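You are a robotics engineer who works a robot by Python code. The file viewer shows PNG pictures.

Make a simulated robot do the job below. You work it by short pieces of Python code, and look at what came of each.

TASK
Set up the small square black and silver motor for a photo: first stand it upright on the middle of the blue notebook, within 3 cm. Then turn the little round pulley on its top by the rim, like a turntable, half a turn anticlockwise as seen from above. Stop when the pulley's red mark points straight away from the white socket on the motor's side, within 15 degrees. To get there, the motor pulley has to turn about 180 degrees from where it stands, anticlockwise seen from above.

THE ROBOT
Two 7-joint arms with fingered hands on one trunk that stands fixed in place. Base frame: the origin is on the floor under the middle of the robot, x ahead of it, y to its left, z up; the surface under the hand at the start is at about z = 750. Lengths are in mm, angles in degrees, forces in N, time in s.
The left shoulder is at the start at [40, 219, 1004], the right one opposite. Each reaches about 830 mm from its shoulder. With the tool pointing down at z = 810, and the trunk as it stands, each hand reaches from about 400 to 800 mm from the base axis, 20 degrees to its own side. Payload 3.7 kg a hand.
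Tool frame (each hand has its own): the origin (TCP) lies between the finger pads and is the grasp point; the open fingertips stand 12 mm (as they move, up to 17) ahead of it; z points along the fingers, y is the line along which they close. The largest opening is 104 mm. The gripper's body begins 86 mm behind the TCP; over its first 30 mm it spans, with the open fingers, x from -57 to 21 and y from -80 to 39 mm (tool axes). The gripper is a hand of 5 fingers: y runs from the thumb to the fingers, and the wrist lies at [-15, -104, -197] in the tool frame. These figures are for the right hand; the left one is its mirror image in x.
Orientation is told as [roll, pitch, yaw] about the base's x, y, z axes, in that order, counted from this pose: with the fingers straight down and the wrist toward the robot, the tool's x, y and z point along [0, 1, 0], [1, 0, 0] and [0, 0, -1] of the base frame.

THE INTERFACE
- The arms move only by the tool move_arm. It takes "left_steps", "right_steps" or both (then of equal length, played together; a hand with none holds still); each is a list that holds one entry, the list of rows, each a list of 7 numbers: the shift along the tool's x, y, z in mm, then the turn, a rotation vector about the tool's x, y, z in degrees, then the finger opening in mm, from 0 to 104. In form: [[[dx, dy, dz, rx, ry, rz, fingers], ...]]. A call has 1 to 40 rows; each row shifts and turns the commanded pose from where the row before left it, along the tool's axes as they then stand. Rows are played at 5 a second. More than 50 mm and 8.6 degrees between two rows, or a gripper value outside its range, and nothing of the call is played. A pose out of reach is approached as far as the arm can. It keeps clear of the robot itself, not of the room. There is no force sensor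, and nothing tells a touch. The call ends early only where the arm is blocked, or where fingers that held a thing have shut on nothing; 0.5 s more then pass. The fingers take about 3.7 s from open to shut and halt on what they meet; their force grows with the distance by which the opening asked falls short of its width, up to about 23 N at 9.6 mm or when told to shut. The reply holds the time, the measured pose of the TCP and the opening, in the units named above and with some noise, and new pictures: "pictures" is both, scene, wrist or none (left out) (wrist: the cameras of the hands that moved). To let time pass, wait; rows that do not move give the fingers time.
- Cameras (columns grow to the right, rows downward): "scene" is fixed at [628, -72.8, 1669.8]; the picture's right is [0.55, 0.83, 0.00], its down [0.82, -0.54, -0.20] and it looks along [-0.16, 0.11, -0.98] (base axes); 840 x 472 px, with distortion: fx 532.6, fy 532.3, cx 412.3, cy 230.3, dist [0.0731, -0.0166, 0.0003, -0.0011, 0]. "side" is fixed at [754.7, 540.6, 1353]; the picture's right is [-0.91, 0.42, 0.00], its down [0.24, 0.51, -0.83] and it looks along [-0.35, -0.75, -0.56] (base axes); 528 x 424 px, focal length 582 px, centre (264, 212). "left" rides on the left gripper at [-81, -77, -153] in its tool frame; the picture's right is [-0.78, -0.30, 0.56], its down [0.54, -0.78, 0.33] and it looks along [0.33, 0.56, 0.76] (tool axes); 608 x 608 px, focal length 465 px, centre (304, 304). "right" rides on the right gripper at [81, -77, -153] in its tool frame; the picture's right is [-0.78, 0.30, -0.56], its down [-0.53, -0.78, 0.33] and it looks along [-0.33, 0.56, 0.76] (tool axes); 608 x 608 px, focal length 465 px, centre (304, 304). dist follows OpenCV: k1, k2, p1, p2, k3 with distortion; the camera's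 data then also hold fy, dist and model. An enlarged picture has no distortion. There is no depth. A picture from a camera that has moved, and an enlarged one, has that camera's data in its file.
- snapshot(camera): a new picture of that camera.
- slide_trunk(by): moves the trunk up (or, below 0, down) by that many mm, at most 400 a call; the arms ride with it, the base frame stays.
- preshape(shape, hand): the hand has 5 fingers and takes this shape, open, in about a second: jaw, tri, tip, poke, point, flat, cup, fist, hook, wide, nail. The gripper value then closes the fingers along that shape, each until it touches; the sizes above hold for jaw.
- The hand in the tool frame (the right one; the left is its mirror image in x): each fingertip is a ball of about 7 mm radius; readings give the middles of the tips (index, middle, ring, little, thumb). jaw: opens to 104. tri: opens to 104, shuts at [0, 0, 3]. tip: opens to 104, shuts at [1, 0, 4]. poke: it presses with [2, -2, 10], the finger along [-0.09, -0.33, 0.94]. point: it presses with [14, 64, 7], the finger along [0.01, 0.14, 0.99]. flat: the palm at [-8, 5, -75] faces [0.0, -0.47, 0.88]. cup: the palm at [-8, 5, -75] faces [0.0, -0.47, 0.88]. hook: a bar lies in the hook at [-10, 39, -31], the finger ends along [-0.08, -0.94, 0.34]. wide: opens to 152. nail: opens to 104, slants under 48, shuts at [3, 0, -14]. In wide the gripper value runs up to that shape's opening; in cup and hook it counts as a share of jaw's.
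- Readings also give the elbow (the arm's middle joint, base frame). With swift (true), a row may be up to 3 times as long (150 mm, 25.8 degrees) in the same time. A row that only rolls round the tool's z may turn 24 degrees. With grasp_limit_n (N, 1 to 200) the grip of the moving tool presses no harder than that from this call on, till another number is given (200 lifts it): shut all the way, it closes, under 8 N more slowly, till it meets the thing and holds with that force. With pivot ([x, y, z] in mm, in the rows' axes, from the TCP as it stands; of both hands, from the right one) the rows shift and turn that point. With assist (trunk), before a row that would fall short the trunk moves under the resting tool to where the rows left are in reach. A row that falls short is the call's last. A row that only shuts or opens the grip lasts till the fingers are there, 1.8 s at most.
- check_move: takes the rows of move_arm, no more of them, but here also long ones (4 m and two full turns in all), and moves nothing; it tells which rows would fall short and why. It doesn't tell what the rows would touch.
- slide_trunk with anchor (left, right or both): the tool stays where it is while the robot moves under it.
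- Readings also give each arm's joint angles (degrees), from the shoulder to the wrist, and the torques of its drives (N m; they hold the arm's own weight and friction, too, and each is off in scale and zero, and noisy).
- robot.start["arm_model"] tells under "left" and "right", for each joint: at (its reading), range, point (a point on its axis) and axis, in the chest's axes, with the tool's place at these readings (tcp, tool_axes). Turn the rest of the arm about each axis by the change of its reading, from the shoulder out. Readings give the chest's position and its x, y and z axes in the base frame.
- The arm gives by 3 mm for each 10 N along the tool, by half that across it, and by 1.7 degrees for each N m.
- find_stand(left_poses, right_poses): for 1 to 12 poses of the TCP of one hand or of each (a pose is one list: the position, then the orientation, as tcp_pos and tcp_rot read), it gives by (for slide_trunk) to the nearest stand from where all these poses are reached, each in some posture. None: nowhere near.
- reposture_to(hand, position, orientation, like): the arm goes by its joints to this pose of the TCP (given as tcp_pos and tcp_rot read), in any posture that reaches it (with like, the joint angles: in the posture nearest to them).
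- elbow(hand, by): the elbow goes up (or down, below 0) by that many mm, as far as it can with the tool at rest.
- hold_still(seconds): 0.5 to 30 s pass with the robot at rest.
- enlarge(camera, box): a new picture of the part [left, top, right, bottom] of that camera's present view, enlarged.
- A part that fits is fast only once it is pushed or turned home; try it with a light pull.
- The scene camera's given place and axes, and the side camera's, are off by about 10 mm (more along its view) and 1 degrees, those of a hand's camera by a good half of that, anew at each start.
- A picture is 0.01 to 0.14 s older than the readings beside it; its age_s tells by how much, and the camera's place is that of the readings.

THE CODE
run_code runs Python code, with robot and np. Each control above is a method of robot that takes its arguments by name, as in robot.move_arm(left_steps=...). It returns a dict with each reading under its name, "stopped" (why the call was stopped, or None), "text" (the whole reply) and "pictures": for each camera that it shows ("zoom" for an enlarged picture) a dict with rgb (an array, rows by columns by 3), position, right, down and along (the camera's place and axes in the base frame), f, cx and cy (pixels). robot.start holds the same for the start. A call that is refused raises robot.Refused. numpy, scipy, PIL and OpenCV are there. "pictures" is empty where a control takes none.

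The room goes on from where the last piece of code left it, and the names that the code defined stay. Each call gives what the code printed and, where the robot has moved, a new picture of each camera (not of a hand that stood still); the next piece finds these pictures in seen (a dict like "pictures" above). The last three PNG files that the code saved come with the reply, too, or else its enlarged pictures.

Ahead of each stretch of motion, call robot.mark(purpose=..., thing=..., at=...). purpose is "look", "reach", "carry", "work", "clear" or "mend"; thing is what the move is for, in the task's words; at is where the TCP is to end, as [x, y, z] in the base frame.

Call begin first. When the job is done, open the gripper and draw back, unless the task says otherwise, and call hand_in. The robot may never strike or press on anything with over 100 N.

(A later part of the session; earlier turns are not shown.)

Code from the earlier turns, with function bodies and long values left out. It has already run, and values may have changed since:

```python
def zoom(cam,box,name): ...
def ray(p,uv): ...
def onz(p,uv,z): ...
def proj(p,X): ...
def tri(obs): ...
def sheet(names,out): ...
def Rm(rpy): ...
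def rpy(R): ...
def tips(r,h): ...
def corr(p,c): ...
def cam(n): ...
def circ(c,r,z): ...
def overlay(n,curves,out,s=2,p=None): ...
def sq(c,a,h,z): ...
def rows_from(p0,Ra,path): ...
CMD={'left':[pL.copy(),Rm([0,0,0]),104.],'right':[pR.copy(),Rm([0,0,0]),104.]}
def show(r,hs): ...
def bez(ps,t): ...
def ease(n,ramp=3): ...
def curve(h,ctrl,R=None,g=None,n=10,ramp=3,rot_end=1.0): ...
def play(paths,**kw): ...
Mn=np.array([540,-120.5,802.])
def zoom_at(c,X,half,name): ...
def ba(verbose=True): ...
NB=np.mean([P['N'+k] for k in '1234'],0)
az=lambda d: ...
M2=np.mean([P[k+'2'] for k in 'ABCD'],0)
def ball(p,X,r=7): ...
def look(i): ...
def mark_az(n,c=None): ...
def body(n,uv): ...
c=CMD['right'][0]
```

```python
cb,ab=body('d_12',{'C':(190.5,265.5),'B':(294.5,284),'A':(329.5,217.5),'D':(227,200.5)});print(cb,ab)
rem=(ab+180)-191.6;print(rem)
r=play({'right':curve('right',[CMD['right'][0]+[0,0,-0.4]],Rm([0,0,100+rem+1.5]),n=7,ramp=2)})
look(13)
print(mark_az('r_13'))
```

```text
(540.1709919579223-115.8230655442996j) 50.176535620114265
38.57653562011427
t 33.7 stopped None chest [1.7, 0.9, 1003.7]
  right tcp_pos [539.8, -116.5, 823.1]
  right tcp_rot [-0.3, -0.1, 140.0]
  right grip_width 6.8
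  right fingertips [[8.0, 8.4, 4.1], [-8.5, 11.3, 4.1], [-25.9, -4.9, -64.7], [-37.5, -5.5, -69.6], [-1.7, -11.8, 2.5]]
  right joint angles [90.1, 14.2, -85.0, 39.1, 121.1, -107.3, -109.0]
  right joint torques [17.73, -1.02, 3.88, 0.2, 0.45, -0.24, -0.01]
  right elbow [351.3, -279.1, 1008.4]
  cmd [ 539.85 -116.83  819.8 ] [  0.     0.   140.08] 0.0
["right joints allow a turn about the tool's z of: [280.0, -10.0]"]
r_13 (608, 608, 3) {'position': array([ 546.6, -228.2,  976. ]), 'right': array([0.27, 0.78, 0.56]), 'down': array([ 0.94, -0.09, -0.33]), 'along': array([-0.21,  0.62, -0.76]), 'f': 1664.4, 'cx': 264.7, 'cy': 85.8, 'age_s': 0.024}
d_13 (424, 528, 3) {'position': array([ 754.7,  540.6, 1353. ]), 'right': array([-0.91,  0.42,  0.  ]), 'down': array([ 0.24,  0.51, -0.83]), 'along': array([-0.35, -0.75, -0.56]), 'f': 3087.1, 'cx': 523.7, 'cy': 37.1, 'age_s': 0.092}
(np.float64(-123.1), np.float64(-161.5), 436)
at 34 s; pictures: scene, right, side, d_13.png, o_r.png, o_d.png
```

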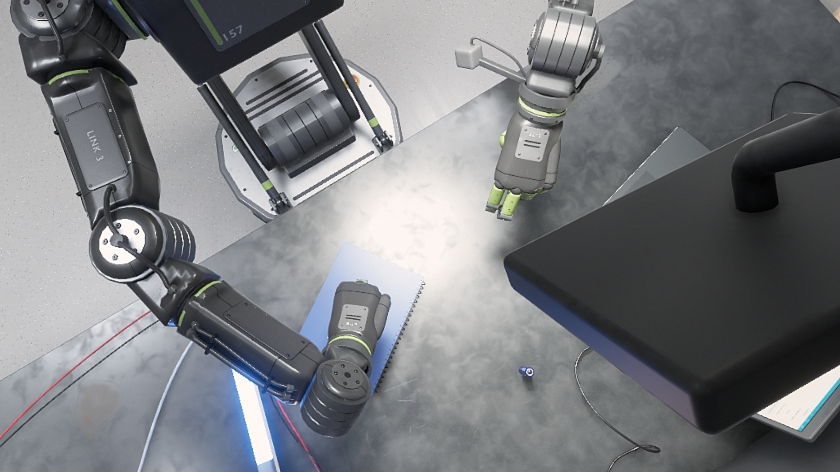

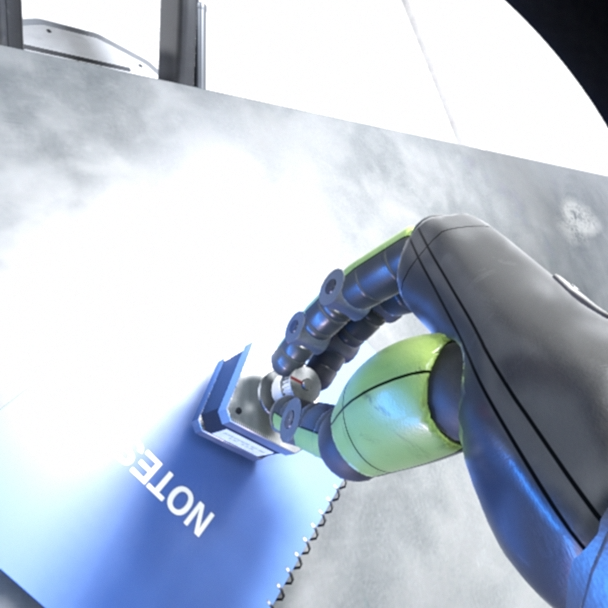

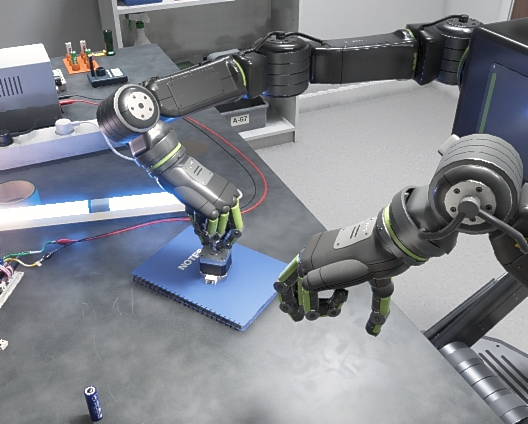

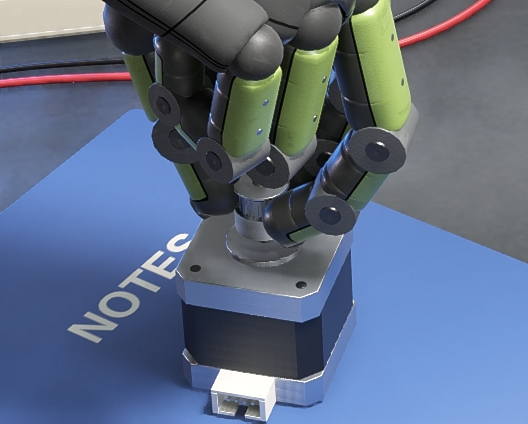

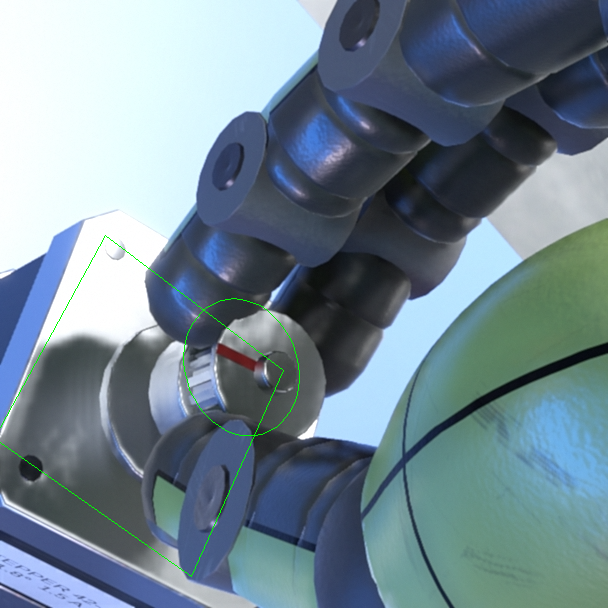

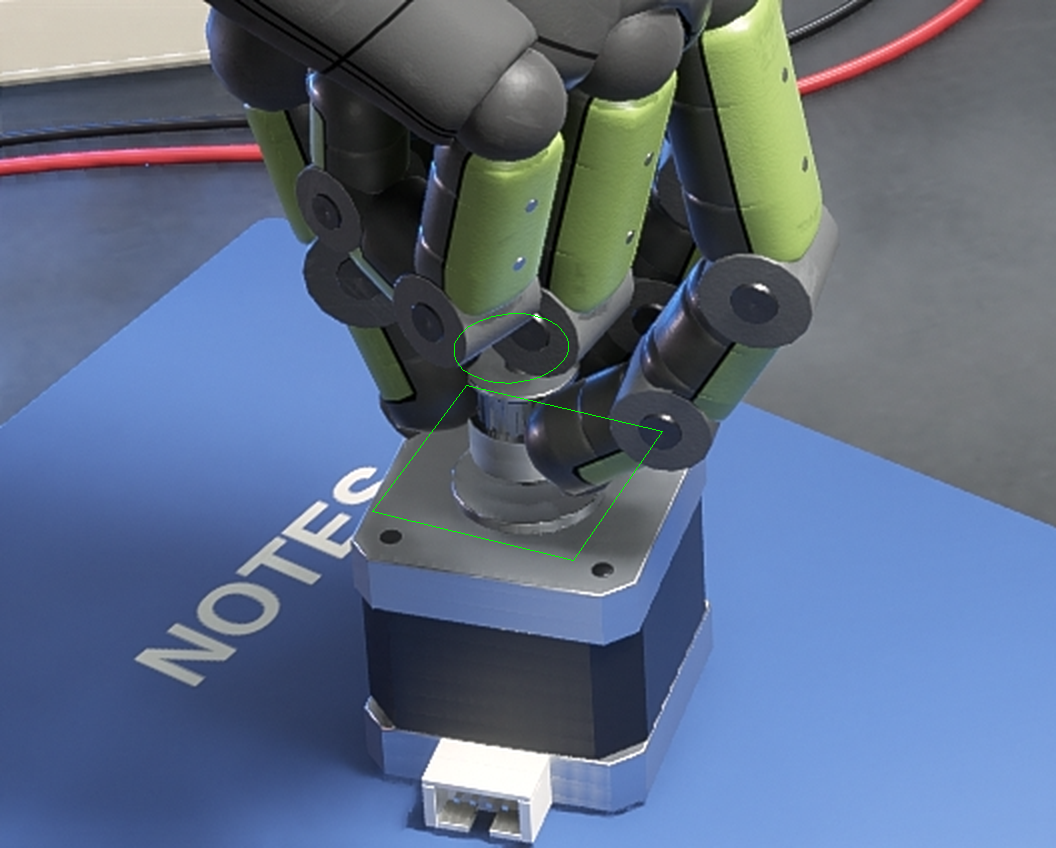

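```python
print(body('d_13',{'C':(195.5,268.5),'B':(301,285)}))
cb,ab=body('r_13',{'A':(116,249),'D':(31,467)});print(cb,ab)
print('mark from socket',(mark_az('r_13')[0]-ab)%360)
```

```text
(np.complex128(539.2961672207637-114.61862513483956j), np.float64(51.66957541586217))
(541.2755568282257-114.71289795063251j) 51.60967991642844
mark from socket 185.29032008357157
at 34 s; pictures: none, as the robot has not moved
```

```python
END=np.array([500,-235,930.])
robot.mark(purpose='clear',thing='pulley',at=END.tolist())
r=play({'right':[(CMD['right'][0],CMD['right'][1],40.)]})
look(14)
print(mark_az('r_14'))
```

```text
t 35.1 stopped None chest [2.5, 0.2, 1004.8]
  right tcp_pos [540.4, -117.2, 822.2]
  right tcp_rot [-0.1, 0.1, 140.0]
  right grip_width 39.6
  right fingertips [[9.2, 27.1, 3.9], [-8.3, 27.6, 3.9], [-25.8, -6.5, -55.8], [-36.1, -7.9, -61.6], [0.0, -28.0, 2.4]]
  right joint angles [90.1, 14.1, -85.1, 38.8, 120.9, -107.3, -109.0]
  right joint torques [19.94, 0.45, 4.38, 0.22, 0.57, -0.22, 0.05]
  right elbow [353.3, -277.7, 1007.3]
  cmd [ 539.85 -116.83  819.8 ] [  0.     0.   140.08] 40.0
["right joints allow a turn about the tool's z of: [280.0, -10.0]"]
r_14 (608, 608, 3) {'position': array([ 545.5, -227. ,  974.7]), 'right': array([0.27, 0.78, 0.56]), 'down': array([ 0.94, -0.09, -0.33]), 'along': array([-0.21,  0.61, -0.76]), 'f': 1664.4, 'cx': 264.7, 'cy': 85.8, 'age_s': 0.025}
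d_14 (424, 528, 3) {'position': array([ 754.7,  540.6, 1353. ]), 'right': array([-0.91,  0.42,  0.  ]), 'down': array([ 0.24,  0.51, -0.83]), 'along': array([-0.35, -0.75, -0.56]), 'f': 3087.1, 'cx': 523.7, 'cy': 37.1, 'age_s': 0.093}
(np.float64(-123.5), np.float64(-174.8), 430)
at 35 s; pictures: scene, right, side, d_14.png, o_r.png, o_d.png
```

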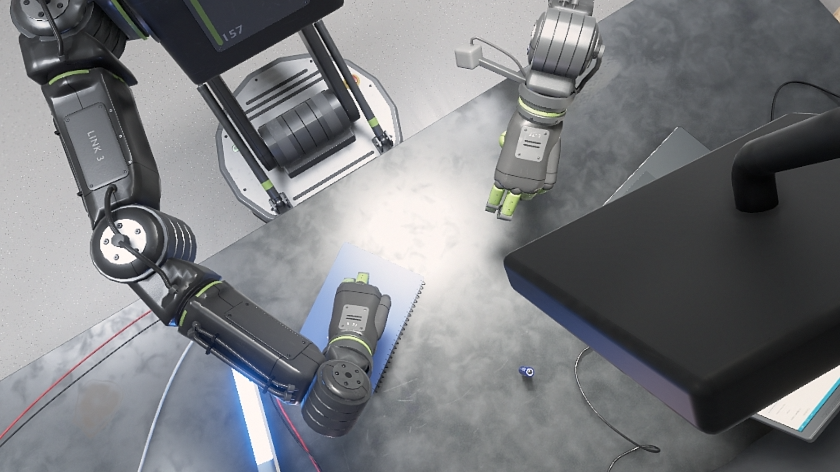

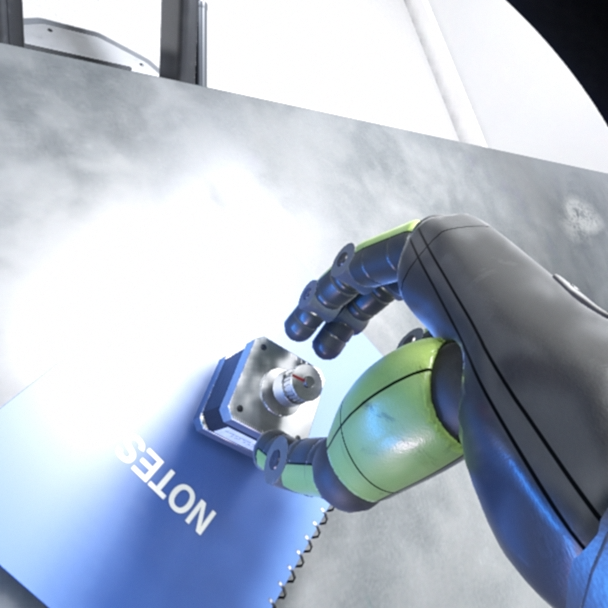

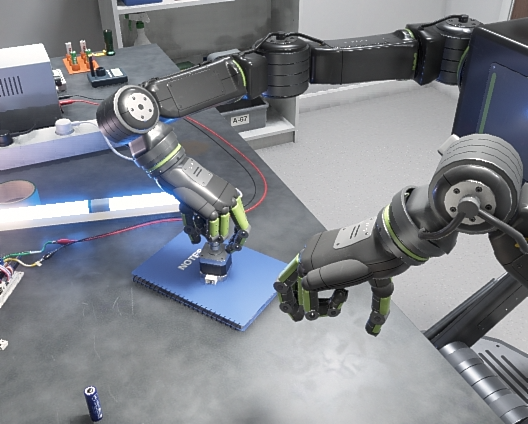

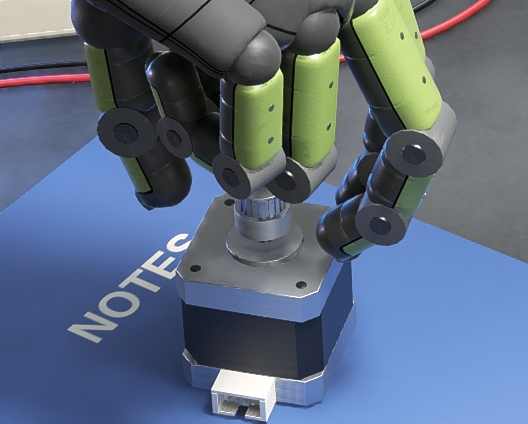

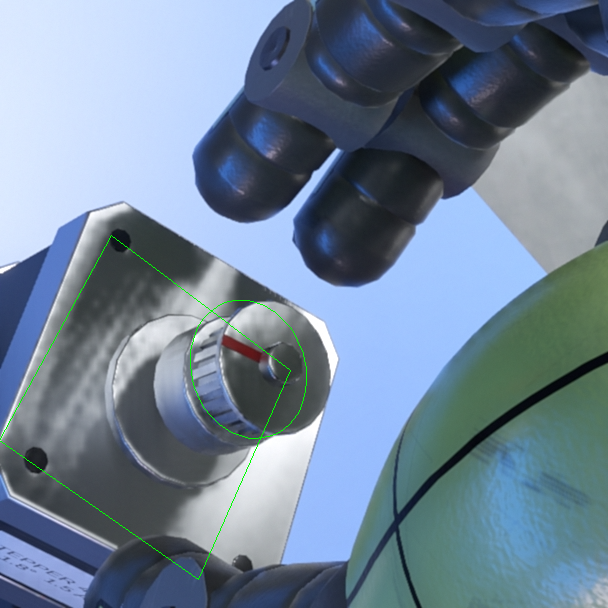

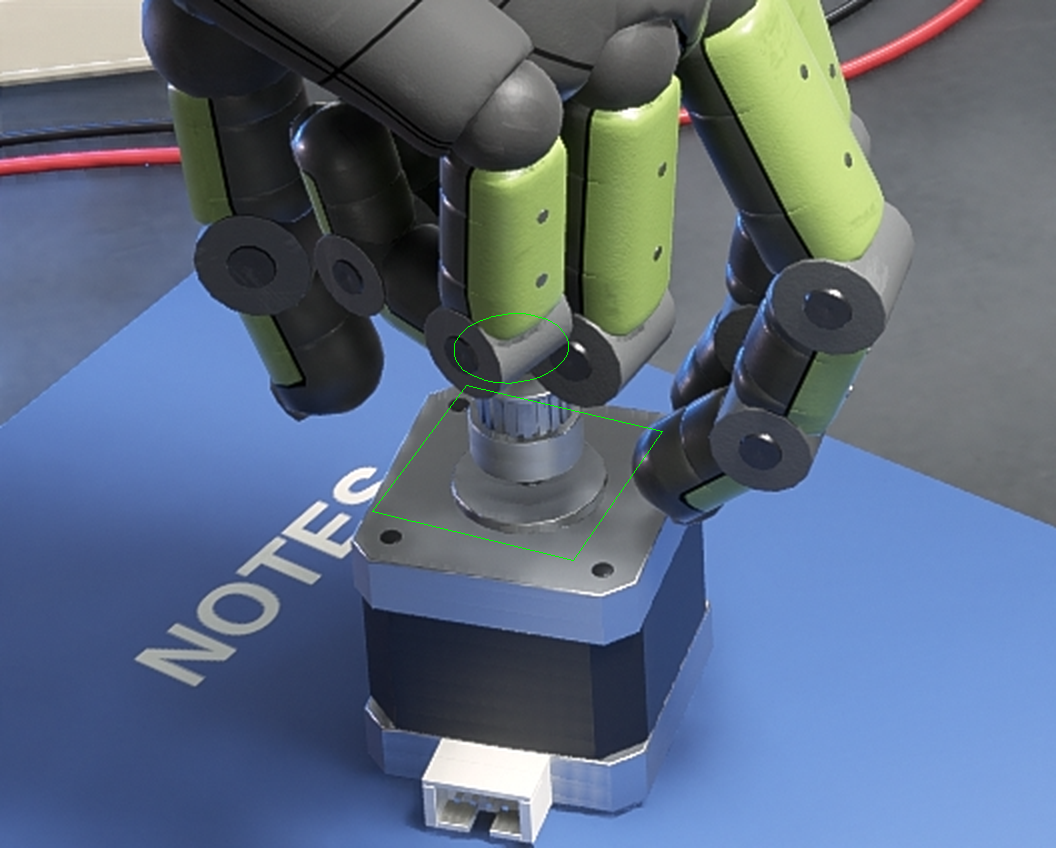

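```python
p0=CMD['right'][0]
path=curve('right',[p0+[0,0,55],p0+[0,0,90],END],Rm([0,0,95]),70,n=10)
t=robot.check_move(right_steps=[rows_from(p0,CMD['right'][1],path)])['text'];print(t)
assert t.startswith('every row')
r=play({'right':path})
zoom_at('scene',Mn,30,'s_15');zoom_at('side',Mn-[0,0,8],36,'d_15');zoom('scene',[270,230,440,410],'s_n15')
print(mark_az('s_15',np.array([539.5,-114.7])))
```

```text
every row is in reach
right fingertips at the last pose, as now bent (base frame): [[488.0, -209.0, 928.0], [505.0, -208.0, 928.0], [525.0, -240.0, 988.0], [536.0, -240.0, 994.0], [502.0, -263.0, 929.0]]
t 37.6 stopped None chest [2.0, -1.3, 1003.3]
  right tcp_pos [499.7, -235.2, 931.4]
  right tcp_rot [0.0, -0.1, 95.0]
  right grip_width 69.1
  right fingertips [[8.8, 42.6, 4.0], [-8.7, 42.0, 4.0], [-24.9, -8.0, -54.6], [-36.1, -7.9, -61.6], [-0.7, -41.7, 3.0]]
  right joint angles [100.6, 48.6, -83.1, 73.9, 126.9, -90.7, -63.8]
  right joint torques [15.6, -1.53, 6.26, -1.0, 0.54, 0.25, -0.03]
  right elbow [261.4, -446.9, 1046.8]
  cmd [ 500. -235.  930.] [ 0.  0. 95.] 70.0
["right joints allow a turn about the tool's z of: [240.0, -60.0]"]
s_15 (475, 840, 3) {'position': array([ 628. ,  -72.8, 1669.8]), 'right': array([0.55, 0.83, 0.  ]), 'down': array([ 0.82, -0.54, -0.2 ]), 'along': array([-0.16,  0.11, -0.98]), 'f': 4229.4, 'cx': 880.9, 'cy': -425.7, 'age_s': 0.082}
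d_15 (424, 528, 3) {'position': array([ 754.7,  540.6, 1353. ]), 'right': array([-0.91,  0.42,  0.  ]), 'down': array([ 0.24,  0.51, -0.83]), 'along': array([-0.35, -0.75, -0.56]), 'f': 3430.1, 'cx': 564.3, 'cy': -35.3, 'age_s': 0.078}
s_n15 (475, 840, 3) {'position': array([ 628. ,  -72.8, 1669.8]), 'right': array([0.55, 0.83, 0.  ]), 'down': array([ 0.82, -0.54, -0.2 ]), 'along': array([-0.16,  0.11, -0.98]), 'f': 1414.9, 'cx': 571.0, 'cy': 0.8, 'age_s': 0.082}
(np.float64(-123.6), np.float64(-125.1), 163)
at 38 s; pictures: scene, right, side, s_15.png, d_15.png, s_n15.png
```

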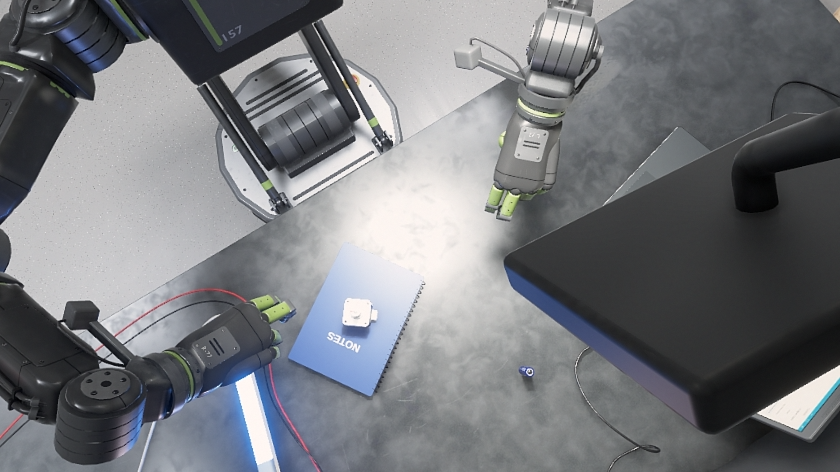

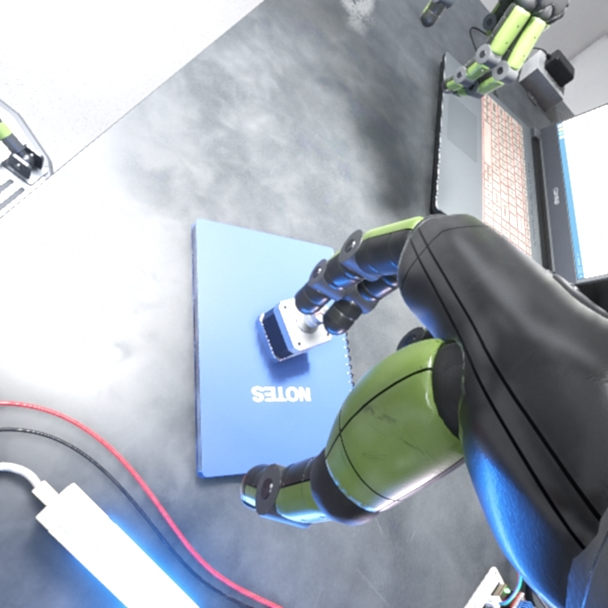

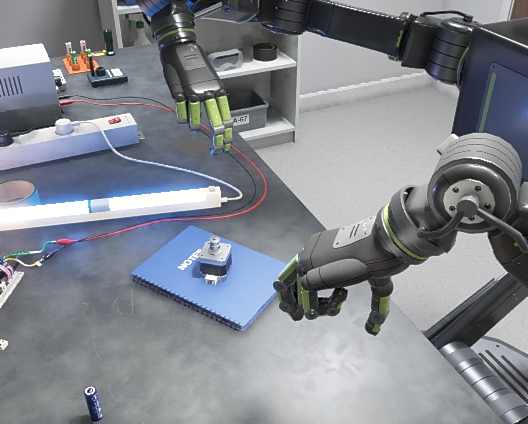

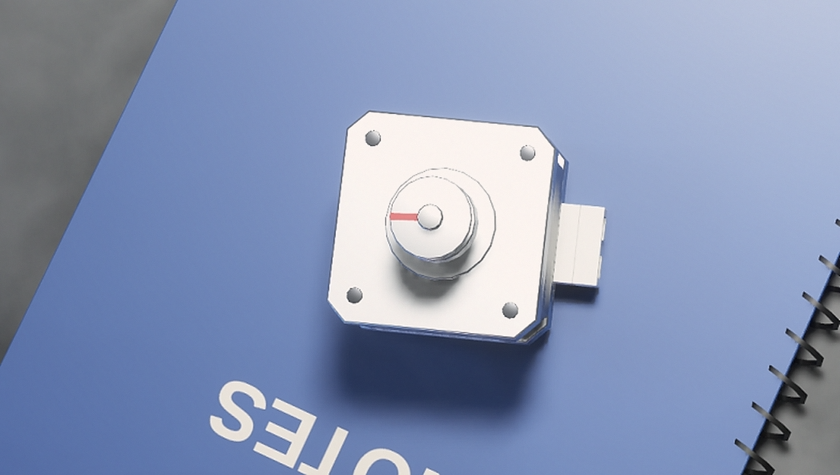

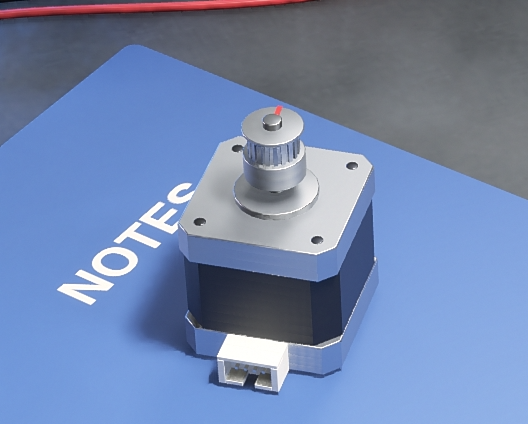

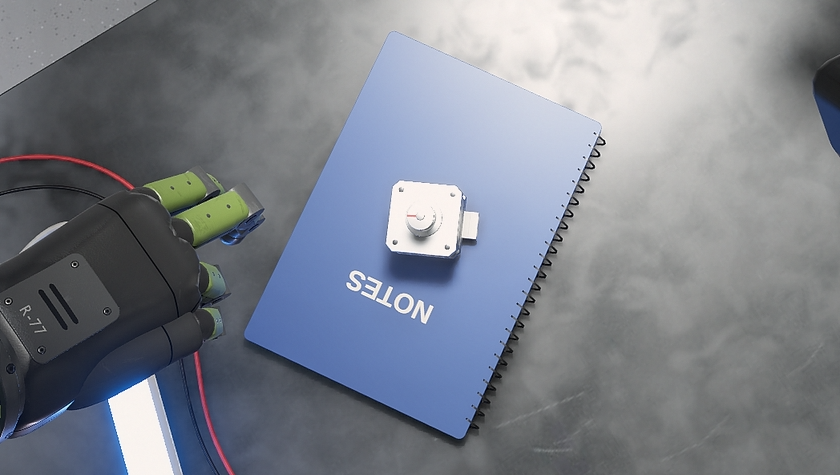

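```python
cb,ab=body('s_15',{'A':(373,138),'B':(527.5,153),'C':(510,310.5),'D':(354.5,295)})
print('off centre mm',abs(cb-complex(*NB[:2])),'mark from socket',(mark_az('s_15',np.array([cb.real,cb.imag]))[0]-ab)%360,'body turned',ab-44.7,'body shift',abs(cb-complex(*M2[:2])))
```

```text
off centre mm 4.851554381572981 mark from socket 184.72555612070818 body turned 6.97444387929184 body shift 3.5533346315271572
at 38 s; pictures: none, as the robot has not moved
```

Request:
hand_in()

```text
Handed in.
```

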